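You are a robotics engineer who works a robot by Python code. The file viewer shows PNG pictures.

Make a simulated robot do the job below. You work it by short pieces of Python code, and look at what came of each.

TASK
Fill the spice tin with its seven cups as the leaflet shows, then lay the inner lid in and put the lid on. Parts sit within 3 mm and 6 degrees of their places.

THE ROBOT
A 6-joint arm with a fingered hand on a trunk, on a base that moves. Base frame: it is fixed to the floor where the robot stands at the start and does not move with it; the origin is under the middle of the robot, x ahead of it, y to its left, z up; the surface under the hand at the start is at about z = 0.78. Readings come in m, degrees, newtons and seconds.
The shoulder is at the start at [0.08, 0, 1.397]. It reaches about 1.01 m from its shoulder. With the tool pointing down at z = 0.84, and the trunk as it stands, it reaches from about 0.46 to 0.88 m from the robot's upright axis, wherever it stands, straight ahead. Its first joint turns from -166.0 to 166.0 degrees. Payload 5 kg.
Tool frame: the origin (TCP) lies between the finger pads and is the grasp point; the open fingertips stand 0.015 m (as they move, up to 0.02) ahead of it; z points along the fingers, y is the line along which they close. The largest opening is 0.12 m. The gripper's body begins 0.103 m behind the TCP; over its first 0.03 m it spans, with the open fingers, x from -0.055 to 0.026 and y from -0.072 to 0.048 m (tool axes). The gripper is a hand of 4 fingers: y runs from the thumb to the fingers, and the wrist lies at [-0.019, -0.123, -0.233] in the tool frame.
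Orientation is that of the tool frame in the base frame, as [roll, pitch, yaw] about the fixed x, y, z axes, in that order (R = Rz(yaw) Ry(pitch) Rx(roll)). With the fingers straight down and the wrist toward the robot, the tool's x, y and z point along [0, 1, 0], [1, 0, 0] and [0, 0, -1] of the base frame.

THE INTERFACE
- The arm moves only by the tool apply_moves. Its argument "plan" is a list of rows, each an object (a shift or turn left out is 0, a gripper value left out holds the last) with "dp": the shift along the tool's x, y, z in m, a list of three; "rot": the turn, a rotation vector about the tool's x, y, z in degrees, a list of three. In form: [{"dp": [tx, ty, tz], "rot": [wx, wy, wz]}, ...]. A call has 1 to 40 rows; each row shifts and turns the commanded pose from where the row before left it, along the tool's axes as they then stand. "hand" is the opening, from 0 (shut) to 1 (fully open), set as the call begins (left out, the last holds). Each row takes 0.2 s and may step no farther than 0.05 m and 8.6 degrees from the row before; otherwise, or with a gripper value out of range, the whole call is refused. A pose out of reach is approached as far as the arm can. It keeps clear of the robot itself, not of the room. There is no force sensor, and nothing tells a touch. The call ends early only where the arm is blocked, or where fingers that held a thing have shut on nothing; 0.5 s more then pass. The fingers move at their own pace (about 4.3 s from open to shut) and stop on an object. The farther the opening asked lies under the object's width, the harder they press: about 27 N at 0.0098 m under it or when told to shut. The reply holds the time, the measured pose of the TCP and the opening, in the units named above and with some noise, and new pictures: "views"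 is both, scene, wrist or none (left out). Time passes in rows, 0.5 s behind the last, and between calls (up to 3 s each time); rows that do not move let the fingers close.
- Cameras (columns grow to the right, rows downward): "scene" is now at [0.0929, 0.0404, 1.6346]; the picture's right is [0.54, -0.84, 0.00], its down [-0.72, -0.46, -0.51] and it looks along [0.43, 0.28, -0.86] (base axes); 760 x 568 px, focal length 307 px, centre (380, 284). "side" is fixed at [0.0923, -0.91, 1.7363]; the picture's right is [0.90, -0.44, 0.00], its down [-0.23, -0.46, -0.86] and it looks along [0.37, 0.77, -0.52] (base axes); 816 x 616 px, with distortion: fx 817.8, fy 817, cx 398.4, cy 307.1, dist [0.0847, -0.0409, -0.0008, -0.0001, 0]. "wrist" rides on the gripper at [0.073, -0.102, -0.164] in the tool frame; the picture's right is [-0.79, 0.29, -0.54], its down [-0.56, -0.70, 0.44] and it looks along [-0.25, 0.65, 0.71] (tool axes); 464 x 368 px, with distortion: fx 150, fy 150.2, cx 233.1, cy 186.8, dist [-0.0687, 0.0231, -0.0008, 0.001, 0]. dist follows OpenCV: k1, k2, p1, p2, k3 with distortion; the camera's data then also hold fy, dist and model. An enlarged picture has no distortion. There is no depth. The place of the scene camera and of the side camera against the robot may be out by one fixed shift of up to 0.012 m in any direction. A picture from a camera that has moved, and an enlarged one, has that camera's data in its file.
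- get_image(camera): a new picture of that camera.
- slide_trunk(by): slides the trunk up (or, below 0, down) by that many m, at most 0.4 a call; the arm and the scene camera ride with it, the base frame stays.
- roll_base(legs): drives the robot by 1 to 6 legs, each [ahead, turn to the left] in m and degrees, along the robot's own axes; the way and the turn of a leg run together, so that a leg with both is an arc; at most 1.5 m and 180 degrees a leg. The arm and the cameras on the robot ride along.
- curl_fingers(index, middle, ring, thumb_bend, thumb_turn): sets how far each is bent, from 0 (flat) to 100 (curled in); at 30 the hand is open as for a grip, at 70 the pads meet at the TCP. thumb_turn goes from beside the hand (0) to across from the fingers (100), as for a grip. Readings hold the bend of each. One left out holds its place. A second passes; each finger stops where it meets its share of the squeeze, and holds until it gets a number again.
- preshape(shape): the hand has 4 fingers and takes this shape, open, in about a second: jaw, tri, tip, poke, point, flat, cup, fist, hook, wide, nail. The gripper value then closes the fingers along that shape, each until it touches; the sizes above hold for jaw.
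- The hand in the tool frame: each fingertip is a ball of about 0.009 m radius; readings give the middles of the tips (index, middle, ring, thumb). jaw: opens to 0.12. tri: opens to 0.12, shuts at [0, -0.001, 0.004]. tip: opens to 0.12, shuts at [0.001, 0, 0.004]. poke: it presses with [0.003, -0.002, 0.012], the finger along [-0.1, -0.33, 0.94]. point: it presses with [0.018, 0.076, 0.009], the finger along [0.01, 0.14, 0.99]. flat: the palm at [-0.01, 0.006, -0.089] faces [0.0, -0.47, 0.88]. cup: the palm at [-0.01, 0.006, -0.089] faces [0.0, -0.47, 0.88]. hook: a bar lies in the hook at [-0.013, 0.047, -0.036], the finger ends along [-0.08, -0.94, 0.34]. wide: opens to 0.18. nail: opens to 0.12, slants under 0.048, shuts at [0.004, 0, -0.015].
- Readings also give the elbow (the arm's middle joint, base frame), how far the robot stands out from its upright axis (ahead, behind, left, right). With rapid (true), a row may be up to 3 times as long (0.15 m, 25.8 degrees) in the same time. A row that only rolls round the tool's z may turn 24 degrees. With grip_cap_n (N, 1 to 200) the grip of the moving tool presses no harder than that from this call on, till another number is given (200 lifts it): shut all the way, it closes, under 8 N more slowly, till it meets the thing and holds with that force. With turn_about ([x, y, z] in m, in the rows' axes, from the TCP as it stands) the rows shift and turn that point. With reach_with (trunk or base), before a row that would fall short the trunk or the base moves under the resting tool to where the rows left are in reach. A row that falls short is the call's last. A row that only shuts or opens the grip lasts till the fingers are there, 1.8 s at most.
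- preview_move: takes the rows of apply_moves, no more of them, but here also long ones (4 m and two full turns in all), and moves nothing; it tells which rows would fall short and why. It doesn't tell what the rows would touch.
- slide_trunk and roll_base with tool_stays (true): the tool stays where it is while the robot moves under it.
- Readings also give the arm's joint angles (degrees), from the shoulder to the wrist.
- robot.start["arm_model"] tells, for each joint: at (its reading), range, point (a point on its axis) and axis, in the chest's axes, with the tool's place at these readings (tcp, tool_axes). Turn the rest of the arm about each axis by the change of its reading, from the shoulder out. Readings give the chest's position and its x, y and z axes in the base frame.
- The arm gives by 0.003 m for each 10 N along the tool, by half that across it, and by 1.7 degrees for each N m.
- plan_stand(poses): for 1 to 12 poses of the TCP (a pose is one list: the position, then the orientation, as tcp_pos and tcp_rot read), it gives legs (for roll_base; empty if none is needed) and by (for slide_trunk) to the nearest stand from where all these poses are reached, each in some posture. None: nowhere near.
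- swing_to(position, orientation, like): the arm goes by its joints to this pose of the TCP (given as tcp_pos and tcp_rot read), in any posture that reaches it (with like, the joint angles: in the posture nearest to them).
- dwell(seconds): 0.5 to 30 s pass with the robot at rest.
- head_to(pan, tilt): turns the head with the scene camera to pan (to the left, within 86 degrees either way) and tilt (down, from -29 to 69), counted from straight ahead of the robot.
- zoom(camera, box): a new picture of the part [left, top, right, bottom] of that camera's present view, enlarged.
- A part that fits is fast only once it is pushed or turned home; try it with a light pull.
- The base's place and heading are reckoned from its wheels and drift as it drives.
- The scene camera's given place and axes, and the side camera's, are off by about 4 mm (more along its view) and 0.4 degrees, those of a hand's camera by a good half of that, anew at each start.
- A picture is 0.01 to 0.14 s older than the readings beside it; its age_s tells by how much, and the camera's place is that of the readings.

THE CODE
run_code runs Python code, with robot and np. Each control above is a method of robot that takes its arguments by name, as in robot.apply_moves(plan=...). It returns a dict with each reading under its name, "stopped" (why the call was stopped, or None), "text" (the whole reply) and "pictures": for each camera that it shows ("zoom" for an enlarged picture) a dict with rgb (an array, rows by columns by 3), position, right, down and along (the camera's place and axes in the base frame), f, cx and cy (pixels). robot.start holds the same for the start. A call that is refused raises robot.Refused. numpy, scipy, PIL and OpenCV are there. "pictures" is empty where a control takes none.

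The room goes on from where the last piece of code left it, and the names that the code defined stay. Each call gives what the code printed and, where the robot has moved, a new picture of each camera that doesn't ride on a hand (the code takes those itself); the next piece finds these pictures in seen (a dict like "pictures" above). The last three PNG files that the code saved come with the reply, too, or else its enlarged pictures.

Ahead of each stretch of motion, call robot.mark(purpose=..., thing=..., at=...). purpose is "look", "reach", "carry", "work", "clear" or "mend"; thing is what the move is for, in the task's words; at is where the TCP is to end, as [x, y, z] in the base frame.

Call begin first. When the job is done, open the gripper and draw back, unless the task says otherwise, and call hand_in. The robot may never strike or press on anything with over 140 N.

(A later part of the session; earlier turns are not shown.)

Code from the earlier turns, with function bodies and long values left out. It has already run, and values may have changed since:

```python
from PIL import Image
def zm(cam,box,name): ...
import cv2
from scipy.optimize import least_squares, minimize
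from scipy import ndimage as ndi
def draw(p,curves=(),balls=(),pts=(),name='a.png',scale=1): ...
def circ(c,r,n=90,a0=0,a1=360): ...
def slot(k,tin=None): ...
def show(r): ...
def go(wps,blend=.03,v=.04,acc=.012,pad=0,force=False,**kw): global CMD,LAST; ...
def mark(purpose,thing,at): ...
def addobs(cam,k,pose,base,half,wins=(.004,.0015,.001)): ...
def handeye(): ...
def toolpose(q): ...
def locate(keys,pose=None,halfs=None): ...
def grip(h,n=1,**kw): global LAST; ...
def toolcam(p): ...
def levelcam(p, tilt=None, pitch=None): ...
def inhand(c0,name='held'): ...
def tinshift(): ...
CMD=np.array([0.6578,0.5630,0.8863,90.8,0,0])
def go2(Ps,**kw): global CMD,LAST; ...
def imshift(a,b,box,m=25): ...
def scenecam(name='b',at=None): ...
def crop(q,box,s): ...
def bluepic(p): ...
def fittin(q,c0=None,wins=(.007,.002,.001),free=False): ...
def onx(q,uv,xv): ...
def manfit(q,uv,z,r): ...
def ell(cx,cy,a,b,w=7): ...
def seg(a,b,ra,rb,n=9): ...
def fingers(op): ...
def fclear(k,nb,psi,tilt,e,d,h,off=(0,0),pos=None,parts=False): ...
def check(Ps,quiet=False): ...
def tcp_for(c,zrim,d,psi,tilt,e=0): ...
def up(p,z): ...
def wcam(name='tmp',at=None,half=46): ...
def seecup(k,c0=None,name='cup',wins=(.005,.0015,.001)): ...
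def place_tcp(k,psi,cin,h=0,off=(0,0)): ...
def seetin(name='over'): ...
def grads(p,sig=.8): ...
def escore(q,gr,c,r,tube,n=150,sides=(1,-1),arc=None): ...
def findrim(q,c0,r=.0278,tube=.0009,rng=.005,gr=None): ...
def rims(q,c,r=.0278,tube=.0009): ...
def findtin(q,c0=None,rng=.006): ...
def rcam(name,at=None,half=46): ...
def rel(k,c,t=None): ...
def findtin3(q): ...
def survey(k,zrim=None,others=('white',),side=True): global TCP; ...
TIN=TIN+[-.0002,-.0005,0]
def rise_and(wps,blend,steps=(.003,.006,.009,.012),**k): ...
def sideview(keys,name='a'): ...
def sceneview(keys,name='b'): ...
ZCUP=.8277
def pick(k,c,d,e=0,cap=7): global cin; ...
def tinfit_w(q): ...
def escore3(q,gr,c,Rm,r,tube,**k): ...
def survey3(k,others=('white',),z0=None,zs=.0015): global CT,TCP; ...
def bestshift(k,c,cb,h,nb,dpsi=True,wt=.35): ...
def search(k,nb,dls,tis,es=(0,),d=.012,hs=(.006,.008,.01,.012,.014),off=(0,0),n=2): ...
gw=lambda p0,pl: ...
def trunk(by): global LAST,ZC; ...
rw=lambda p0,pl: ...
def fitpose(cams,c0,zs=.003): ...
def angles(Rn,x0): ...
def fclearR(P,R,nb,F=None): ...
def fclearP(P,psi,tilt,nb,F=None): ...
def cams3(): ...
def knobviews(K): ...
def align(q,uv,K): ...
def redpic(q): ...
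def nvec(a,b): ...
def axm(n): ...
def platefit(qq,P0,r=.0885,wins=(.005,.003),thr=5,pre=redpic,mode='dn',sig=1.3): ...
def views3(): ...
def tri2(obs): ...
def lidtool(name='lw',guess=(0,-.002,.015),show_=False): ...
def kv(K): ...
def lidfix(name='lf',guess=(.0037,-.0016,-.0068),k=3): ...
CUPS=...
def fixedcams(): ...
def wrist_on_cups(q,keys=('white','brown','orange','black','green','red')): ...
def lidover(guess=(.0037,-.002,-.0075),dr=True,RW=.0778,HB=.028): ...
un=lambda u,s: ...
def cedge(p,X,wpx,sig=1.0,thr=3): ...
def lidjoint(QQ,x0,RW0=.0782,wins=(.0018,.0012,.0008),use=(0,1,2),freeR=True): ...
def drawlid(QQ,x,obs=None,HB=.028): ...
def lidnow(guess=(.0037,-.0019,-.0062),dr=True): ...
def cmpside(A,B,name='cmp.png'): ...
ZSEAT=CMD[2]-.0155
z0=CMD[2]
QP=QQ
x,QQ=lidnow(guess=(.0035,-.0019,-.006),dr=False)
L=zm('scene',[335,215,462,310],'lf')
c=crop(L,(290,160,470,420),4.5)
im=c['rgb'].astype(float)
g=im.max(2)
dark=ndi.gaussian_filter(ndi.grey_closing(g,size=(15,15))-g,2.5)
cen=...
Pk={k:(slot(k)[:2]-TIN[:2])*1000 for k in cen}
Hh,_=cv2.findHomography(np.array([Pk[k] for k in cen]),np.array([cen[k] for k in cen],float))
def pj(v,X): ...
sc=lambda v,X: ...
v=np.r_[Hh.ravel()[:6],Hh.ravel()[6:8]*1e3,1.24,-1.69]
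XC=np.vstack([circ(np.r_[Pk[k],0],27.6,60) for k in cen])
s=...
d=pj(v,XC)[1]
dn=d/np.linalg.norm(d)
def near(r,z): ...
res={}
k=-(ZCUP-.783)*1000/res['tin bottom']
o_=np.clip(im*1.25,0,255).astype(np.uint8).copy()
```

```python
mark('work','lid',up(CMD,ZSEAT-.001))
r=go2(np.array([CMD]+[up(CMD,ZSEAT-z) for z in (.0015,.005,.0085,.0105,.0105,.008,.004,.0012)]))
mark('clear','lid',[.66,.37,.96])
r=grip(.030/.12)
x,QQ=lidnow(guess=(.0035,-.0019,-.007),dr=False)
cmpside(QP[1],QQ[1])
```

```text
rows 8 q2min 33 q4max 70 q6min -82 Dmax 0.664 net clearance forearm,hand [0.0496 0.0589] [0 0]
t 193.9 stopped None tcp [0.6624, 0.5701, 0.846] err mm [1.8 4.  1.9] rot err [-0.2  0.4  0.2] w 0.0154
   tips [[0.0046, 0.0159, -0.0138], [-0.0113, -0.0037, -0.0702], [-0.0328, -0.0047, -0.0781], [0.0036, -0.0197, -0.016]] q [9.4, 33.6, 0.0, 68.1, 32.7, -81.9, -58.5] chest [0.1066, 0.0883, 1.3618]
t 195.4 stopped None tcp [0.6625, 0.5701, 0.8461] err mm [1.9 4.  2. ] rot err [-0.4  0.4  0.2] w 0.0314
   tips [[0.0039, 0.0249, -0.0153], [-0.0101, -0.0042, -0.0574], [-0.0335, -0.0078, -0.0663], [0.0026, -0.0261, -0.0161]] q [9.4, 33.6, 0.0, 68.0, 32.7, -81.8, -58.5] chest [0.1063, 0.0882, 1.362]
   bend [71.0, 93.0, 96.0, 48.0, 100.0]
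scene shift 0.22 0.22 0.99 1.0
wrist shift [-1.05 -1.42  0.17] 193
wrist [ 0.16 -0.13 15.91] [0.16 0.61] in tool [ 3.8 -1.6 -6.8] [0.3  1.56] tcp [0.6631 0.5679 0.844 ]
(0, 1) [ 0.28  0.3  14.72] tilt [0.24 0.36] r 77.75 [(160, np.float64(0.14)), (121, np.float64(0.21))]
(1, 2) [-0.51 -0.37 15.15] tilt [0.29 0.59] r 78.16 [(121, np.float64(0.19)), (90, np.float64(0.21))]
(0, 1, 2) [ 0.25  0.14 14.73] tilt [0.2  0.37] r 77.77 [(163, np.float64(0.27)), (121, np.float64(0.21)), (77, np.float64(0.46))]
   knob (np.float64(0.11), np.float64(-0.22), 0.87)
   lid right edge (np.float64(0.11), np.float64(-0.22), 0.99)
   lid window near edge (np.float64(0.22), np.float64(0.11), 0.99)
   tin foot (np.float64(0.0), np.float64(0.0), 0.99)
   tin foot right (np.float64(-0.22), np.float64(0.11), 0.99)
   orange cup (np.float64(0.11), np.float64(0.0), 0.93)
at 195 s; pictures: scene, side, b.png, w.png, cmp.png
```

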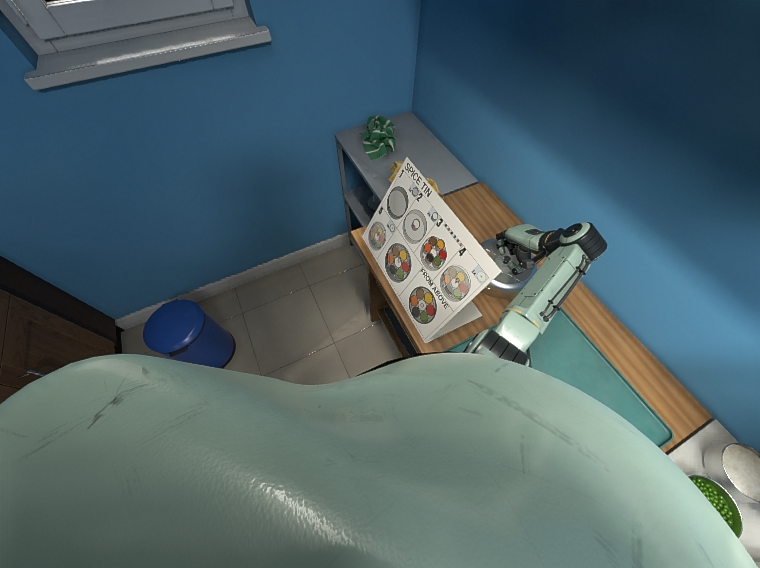

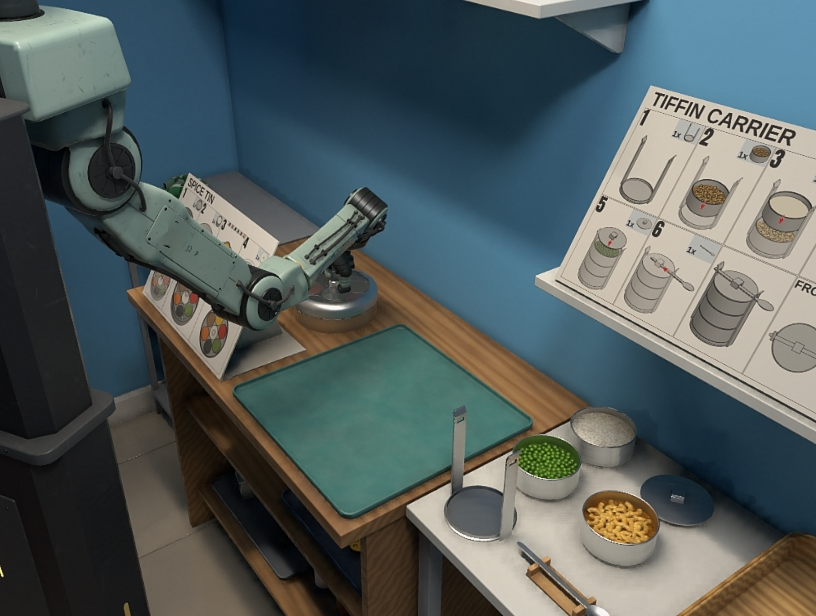

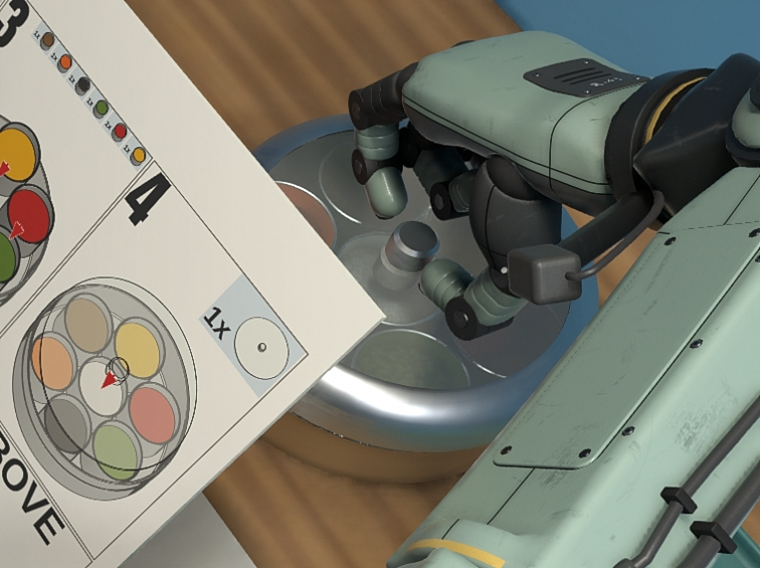

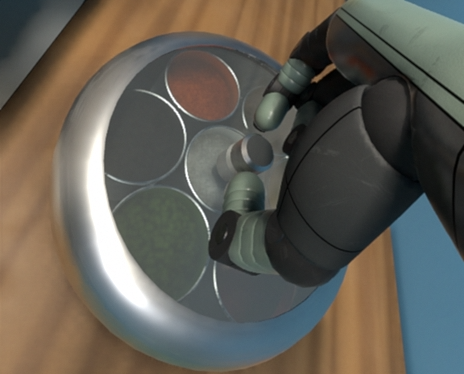

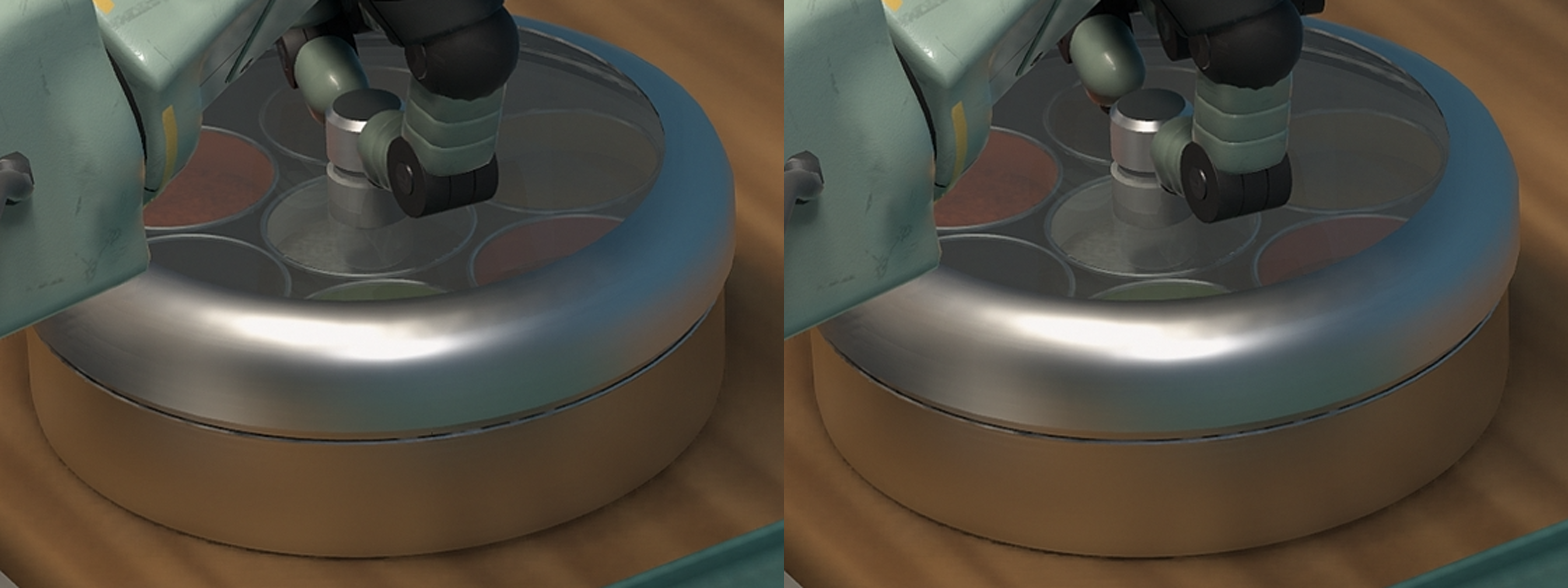

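```python
E=np.array([.68,.25,.925,62,0,0])
mark('clear','lid',E)
Ps=rise_and([up(CMD,.92),np.r_[.68,.42,.925,78,0,0],E],.03)
assert check(Ps)
i=int(np.argmax(Ps[:,2]>CMD[2]+.028)); print(i,Ps[i])
r=go2(Ps[:i+1])
r=go2(Ps[i:],hand=1.0)
qs,qc=fixedcams()
x,obs=lidjoint((None,qs,qc),x[:5],RW0=.0777,use=(1,2),freeR=False)
print('tin foot',imshift(QP[1],qs,(250,545,560,590),m=14),'lid',imshift(QP[1],qs,(600,215,665,330),m=14))
for k in CUPS:
    c0=np.r_[slot(k)[:2],ZCUP]; a,s1=findrim(qs,c0,rng=.002); b,s2=findrim(qc,c0,rng=.002); w,s3=findrim(QQ[0],c0,rng=.002); print(k,np.round((a-c0)[:2]*1000,1),round(s1,2),np.round((b-c0)[:2]*1000,1),round(s2,2),np.round((w-c0)[:2]*1000,1),round(s3,2))
s0=robot.start['pictures']['side']['rgb']; s1=robot.get_image(camera='side')['pictures']['side']['rgb']
Image.fromarray(np.hstack([s0,s1]).astype(np.uint8)).save('ba.png')
```

```text
rows 16 q2min 20 q4max 106 q6min -104 Dmax 0.660 net clearance forearm,hand [0.0496 0.0545] [1 4]
4 [ 0.6606  0.5661  0.8741 90.      0.     -1.3   ]
  rows 4 q2min 33 q4max 73 q6min -86 Dmax 0.660 net clearance forearm,hand [0.0496 0.0545] [1 4]
t 196.6 stopped None tcp [0.6611, 0.5694, 0.8741] err mm [ 0.5  3.3 -0. ] rot err [-0.2  0.3  0.1] w 0.0306
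   tips [[0.0039, 0.0249, -0.0153], [-0.0113, -0.0039, -0.0559], [-0.0335, -0.0078, -0.0663], [0.0031, -0.0248, -0.0169]] q [9.4, 34.1, 0.0, 72.1, 32.4, -85.7, -56.0] chest [0.1063, 0.0881, 1.362]
  rows 12 q2min 20 q4max 106 q6min -104 Dmax 0.647 net clearance forearm,hand [0.0505 0.0545] [0 0]
t 199.3 stopped None tcp [0.6819, 0.2535, 0.9265] err mm [1.9 3.5 1.5] rot err [-0.16  0.76  0.  ] w 0.1111
   tips [[0.0006, 0.0652, 0.0037], [-0.0113, -0.0039, -0.0559], [-0.0335, -0.0078, -0.0663], [0.0002, -0.0705, 0.0022]] q [40.1, 20.3, 0.0, 105.3, 33.1, -104.4, -47.5] chest [0.1064, 0.088, 1.362]
scene shift 0.11 0.11 1.0 1.0
(1, 2) [-1.44 -1.49 17.23] tilt [-0.03  0.42] r 77.7 [(50, np.float64(0.3)), (96, np.float64(0.11))]
tin foot (np.float64(13.11), np.float64(-5.22), 0.59) lid (np.float64(6.33), np.float64(9.22), 0.06)
white [-1.   0.6] 0.26 [-0.6 -0.1] 0.3 [-0.8  0.8] 0.44
brown [-0.5  0.2] 0.31 [-0.1 -0.6] 0.69 [-0.3  0.5] 0.31
orange [-1.   1.1] 0.55 [-0.6 -0. ] 0.29 [-0.9  1. ] 0.78
black [ 0.8 -0. ] 0.24 [ 1.7 -0.2] 0.08 [0.7 0. ] 0.71
green [0.4 0.5] 0.07 [0.6 0.5] 0.54 [0.7 1.1] 0.58
red [-1.6  1.7] 0.06 [1.4 0.6] 0.67 [1.3 1.6] 0.23
yellow [1.6 0.9] 0.11 [-1.1 -0.6] 0.65 [-3.4  0.4] 0.1
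at 205 s; pictures: scene, side, a.png, b.png, ba.png
```

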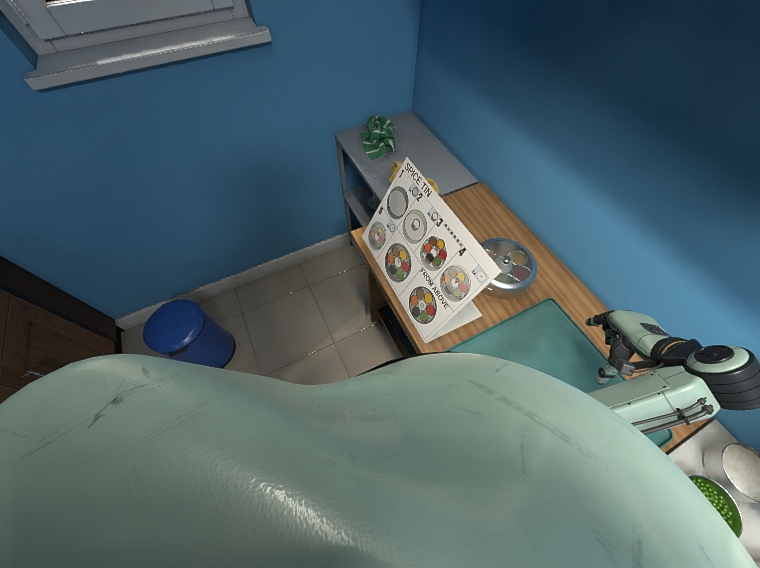

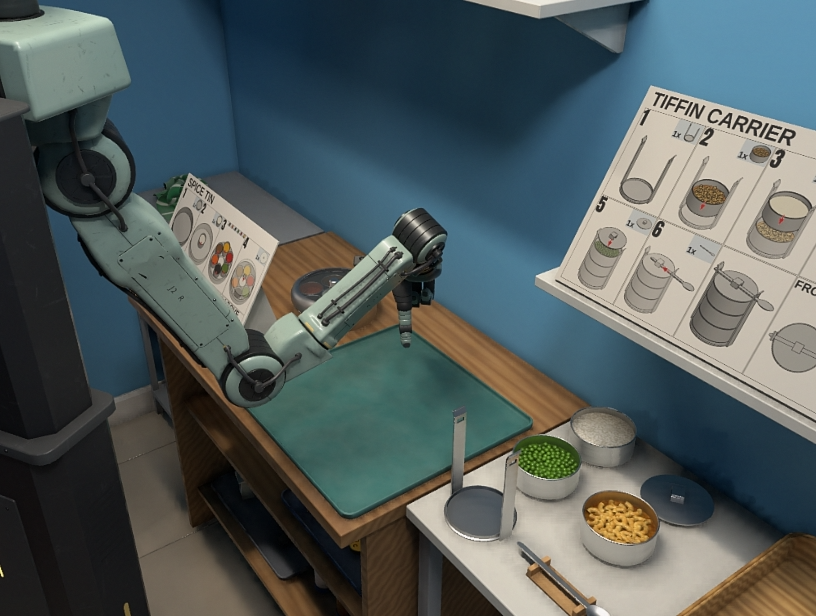

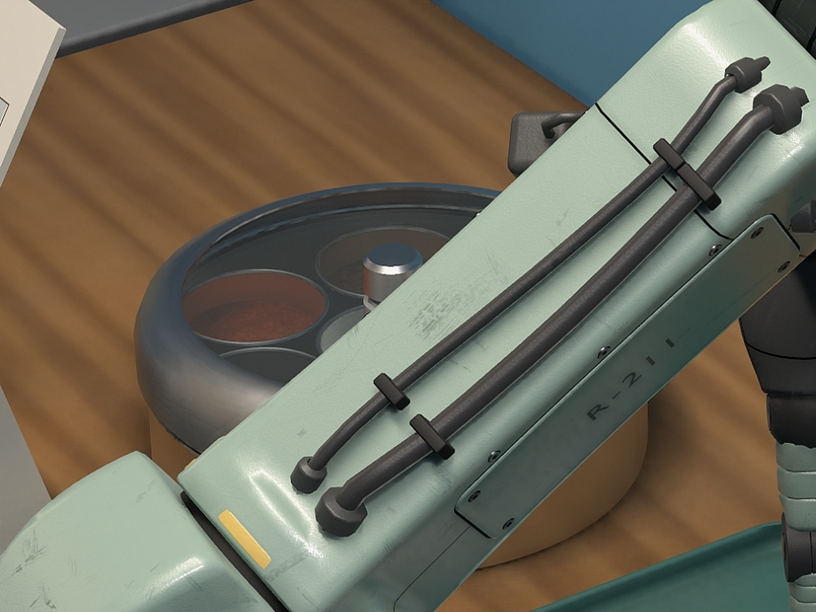

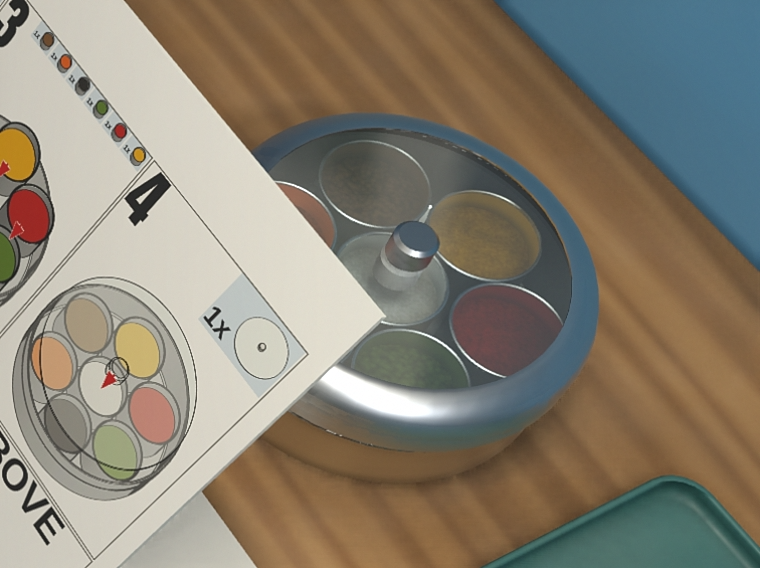

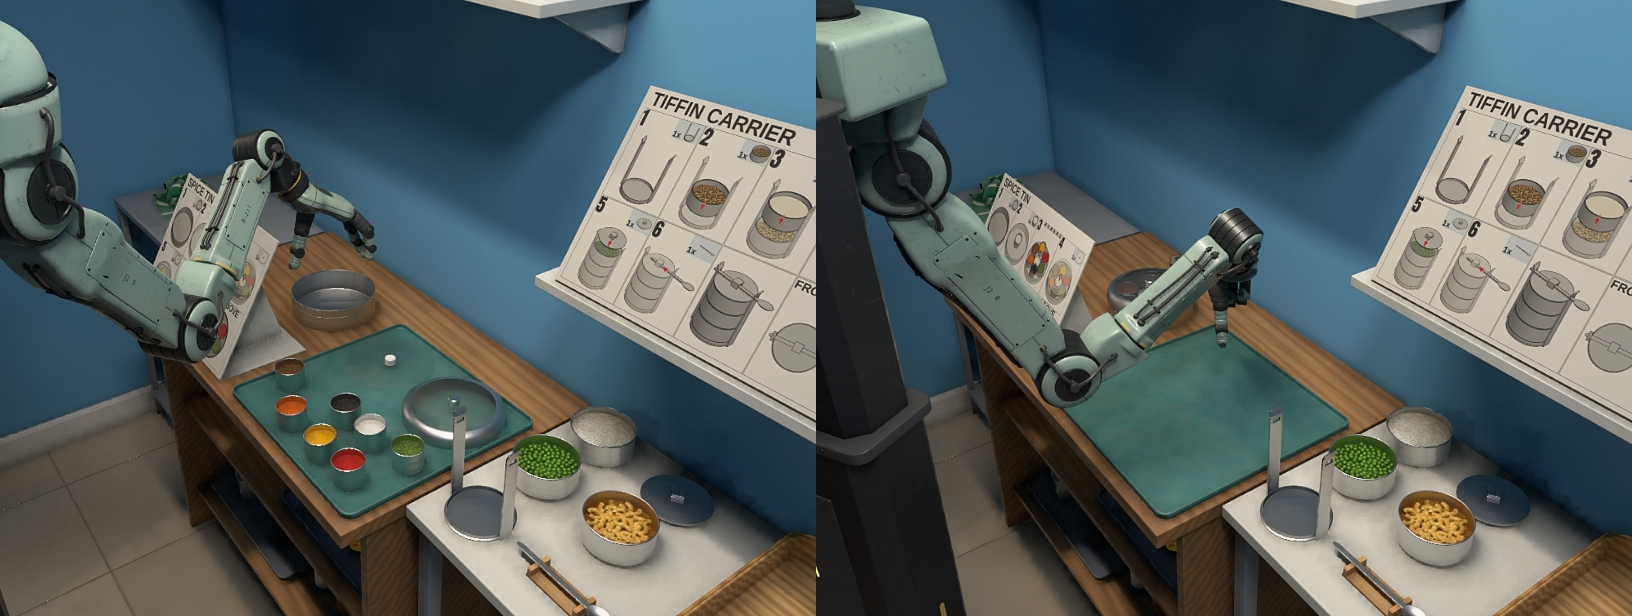

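```python
def edgepic(q):
    p=dict(q); im=q['rgb'].astype(float); g=np.sqrt(sum(ndi.gaussian_gradient_magnitude(im[...,k],.9)**2 for k in range(3))); p['rgb']=np.repeat(np.clip(np.sqrt(g)*45,0,160)[...,None],3,2).astype(np.uint8); return p
for nm,a,b,box in (('scene knob',QQ[2],qc,(388,216,442,258)),('scene window near edge',QQ[2],qc,(335,360,490,398)),('scene lid foot and bead',QQ[2],qc,(300,415,470,460)),('scene lid far edge',QQ[2],qc,(262,112,340,160)),('side knob',QQ[1],qs,(360,240,395,280))):
    print(nm,imshift(edgepic(a),edgepic(b),box,m=8))
xs=np.r_[TIN+[.0002,.0001,.0147],0,0,.0777]
cc=lambda z,r,n:circ([0,0,z],r,n)+xs[:3]
draw(qs,curves=[cc(0,.0777,40),cc(.0135,.009,12)],name='a.png',scale=1.4); draw(qc,curves=[cc(0,.0777,40),cc(.0135,.009,12)],name='b.png',scale=1.4)
w=rcam('wfin',TIN,45)
```

```text
scene knob (np.float64(0.11), np.float64(-0.22), 0.75)
scene window near edge (np.float64(-0.22), np.float64(-0.44), 0.87)
scene lid foot and bead (np.float64(0.11), np.float64(0.0), 0.97)
scene lid far edge (np.float64(0.44), np.float64(-0.33), 0.93)
side knob (np.float64(0.33), np.float64(0.22), 0.71)
at 207 s; pictures: a.png, b.png, wfin.png
```

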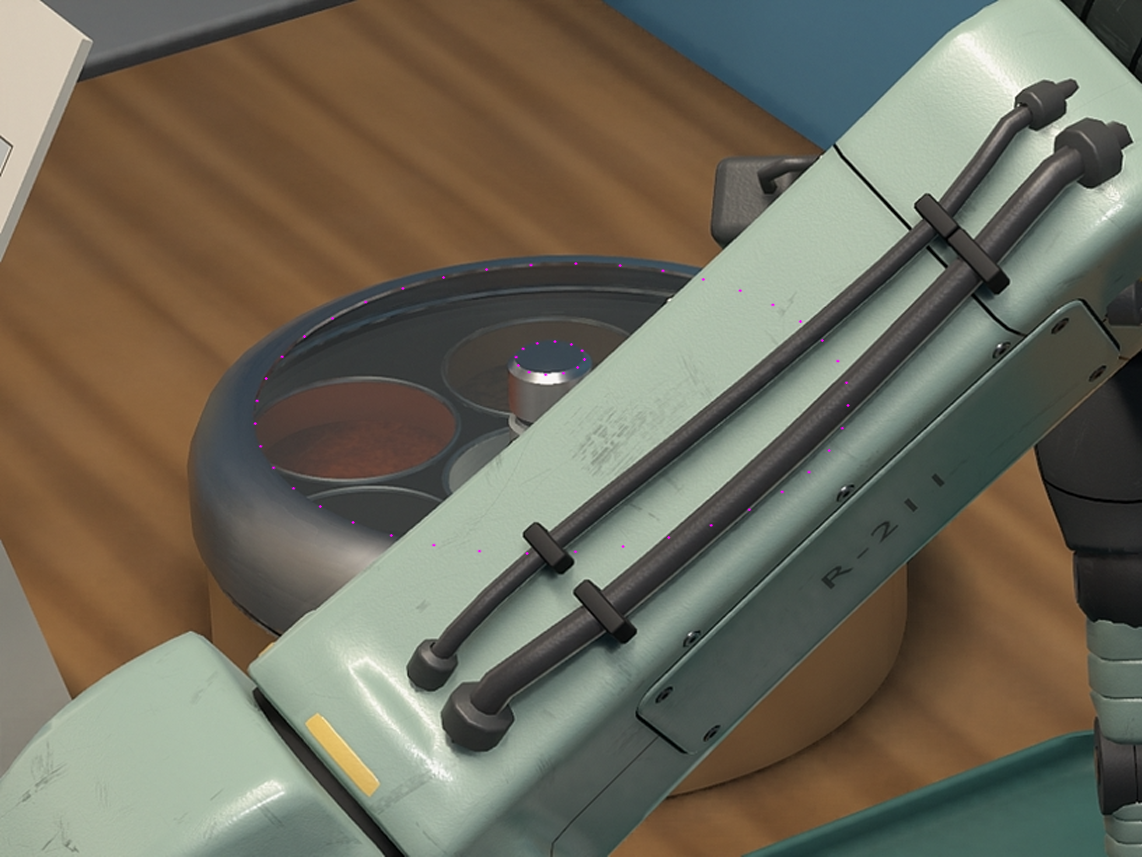

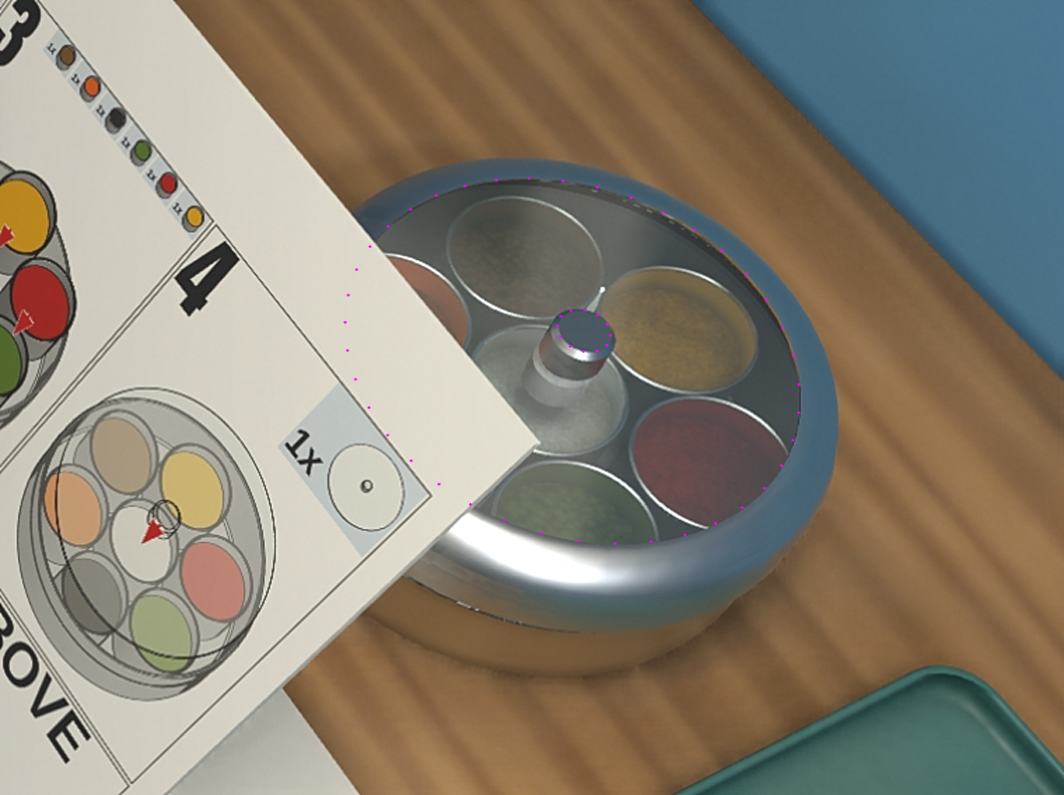

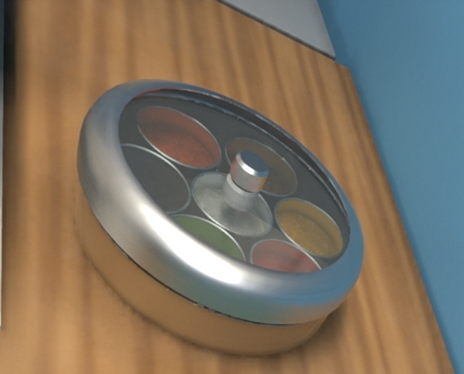

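Request:
hand_in()

```text
Handed in.
```

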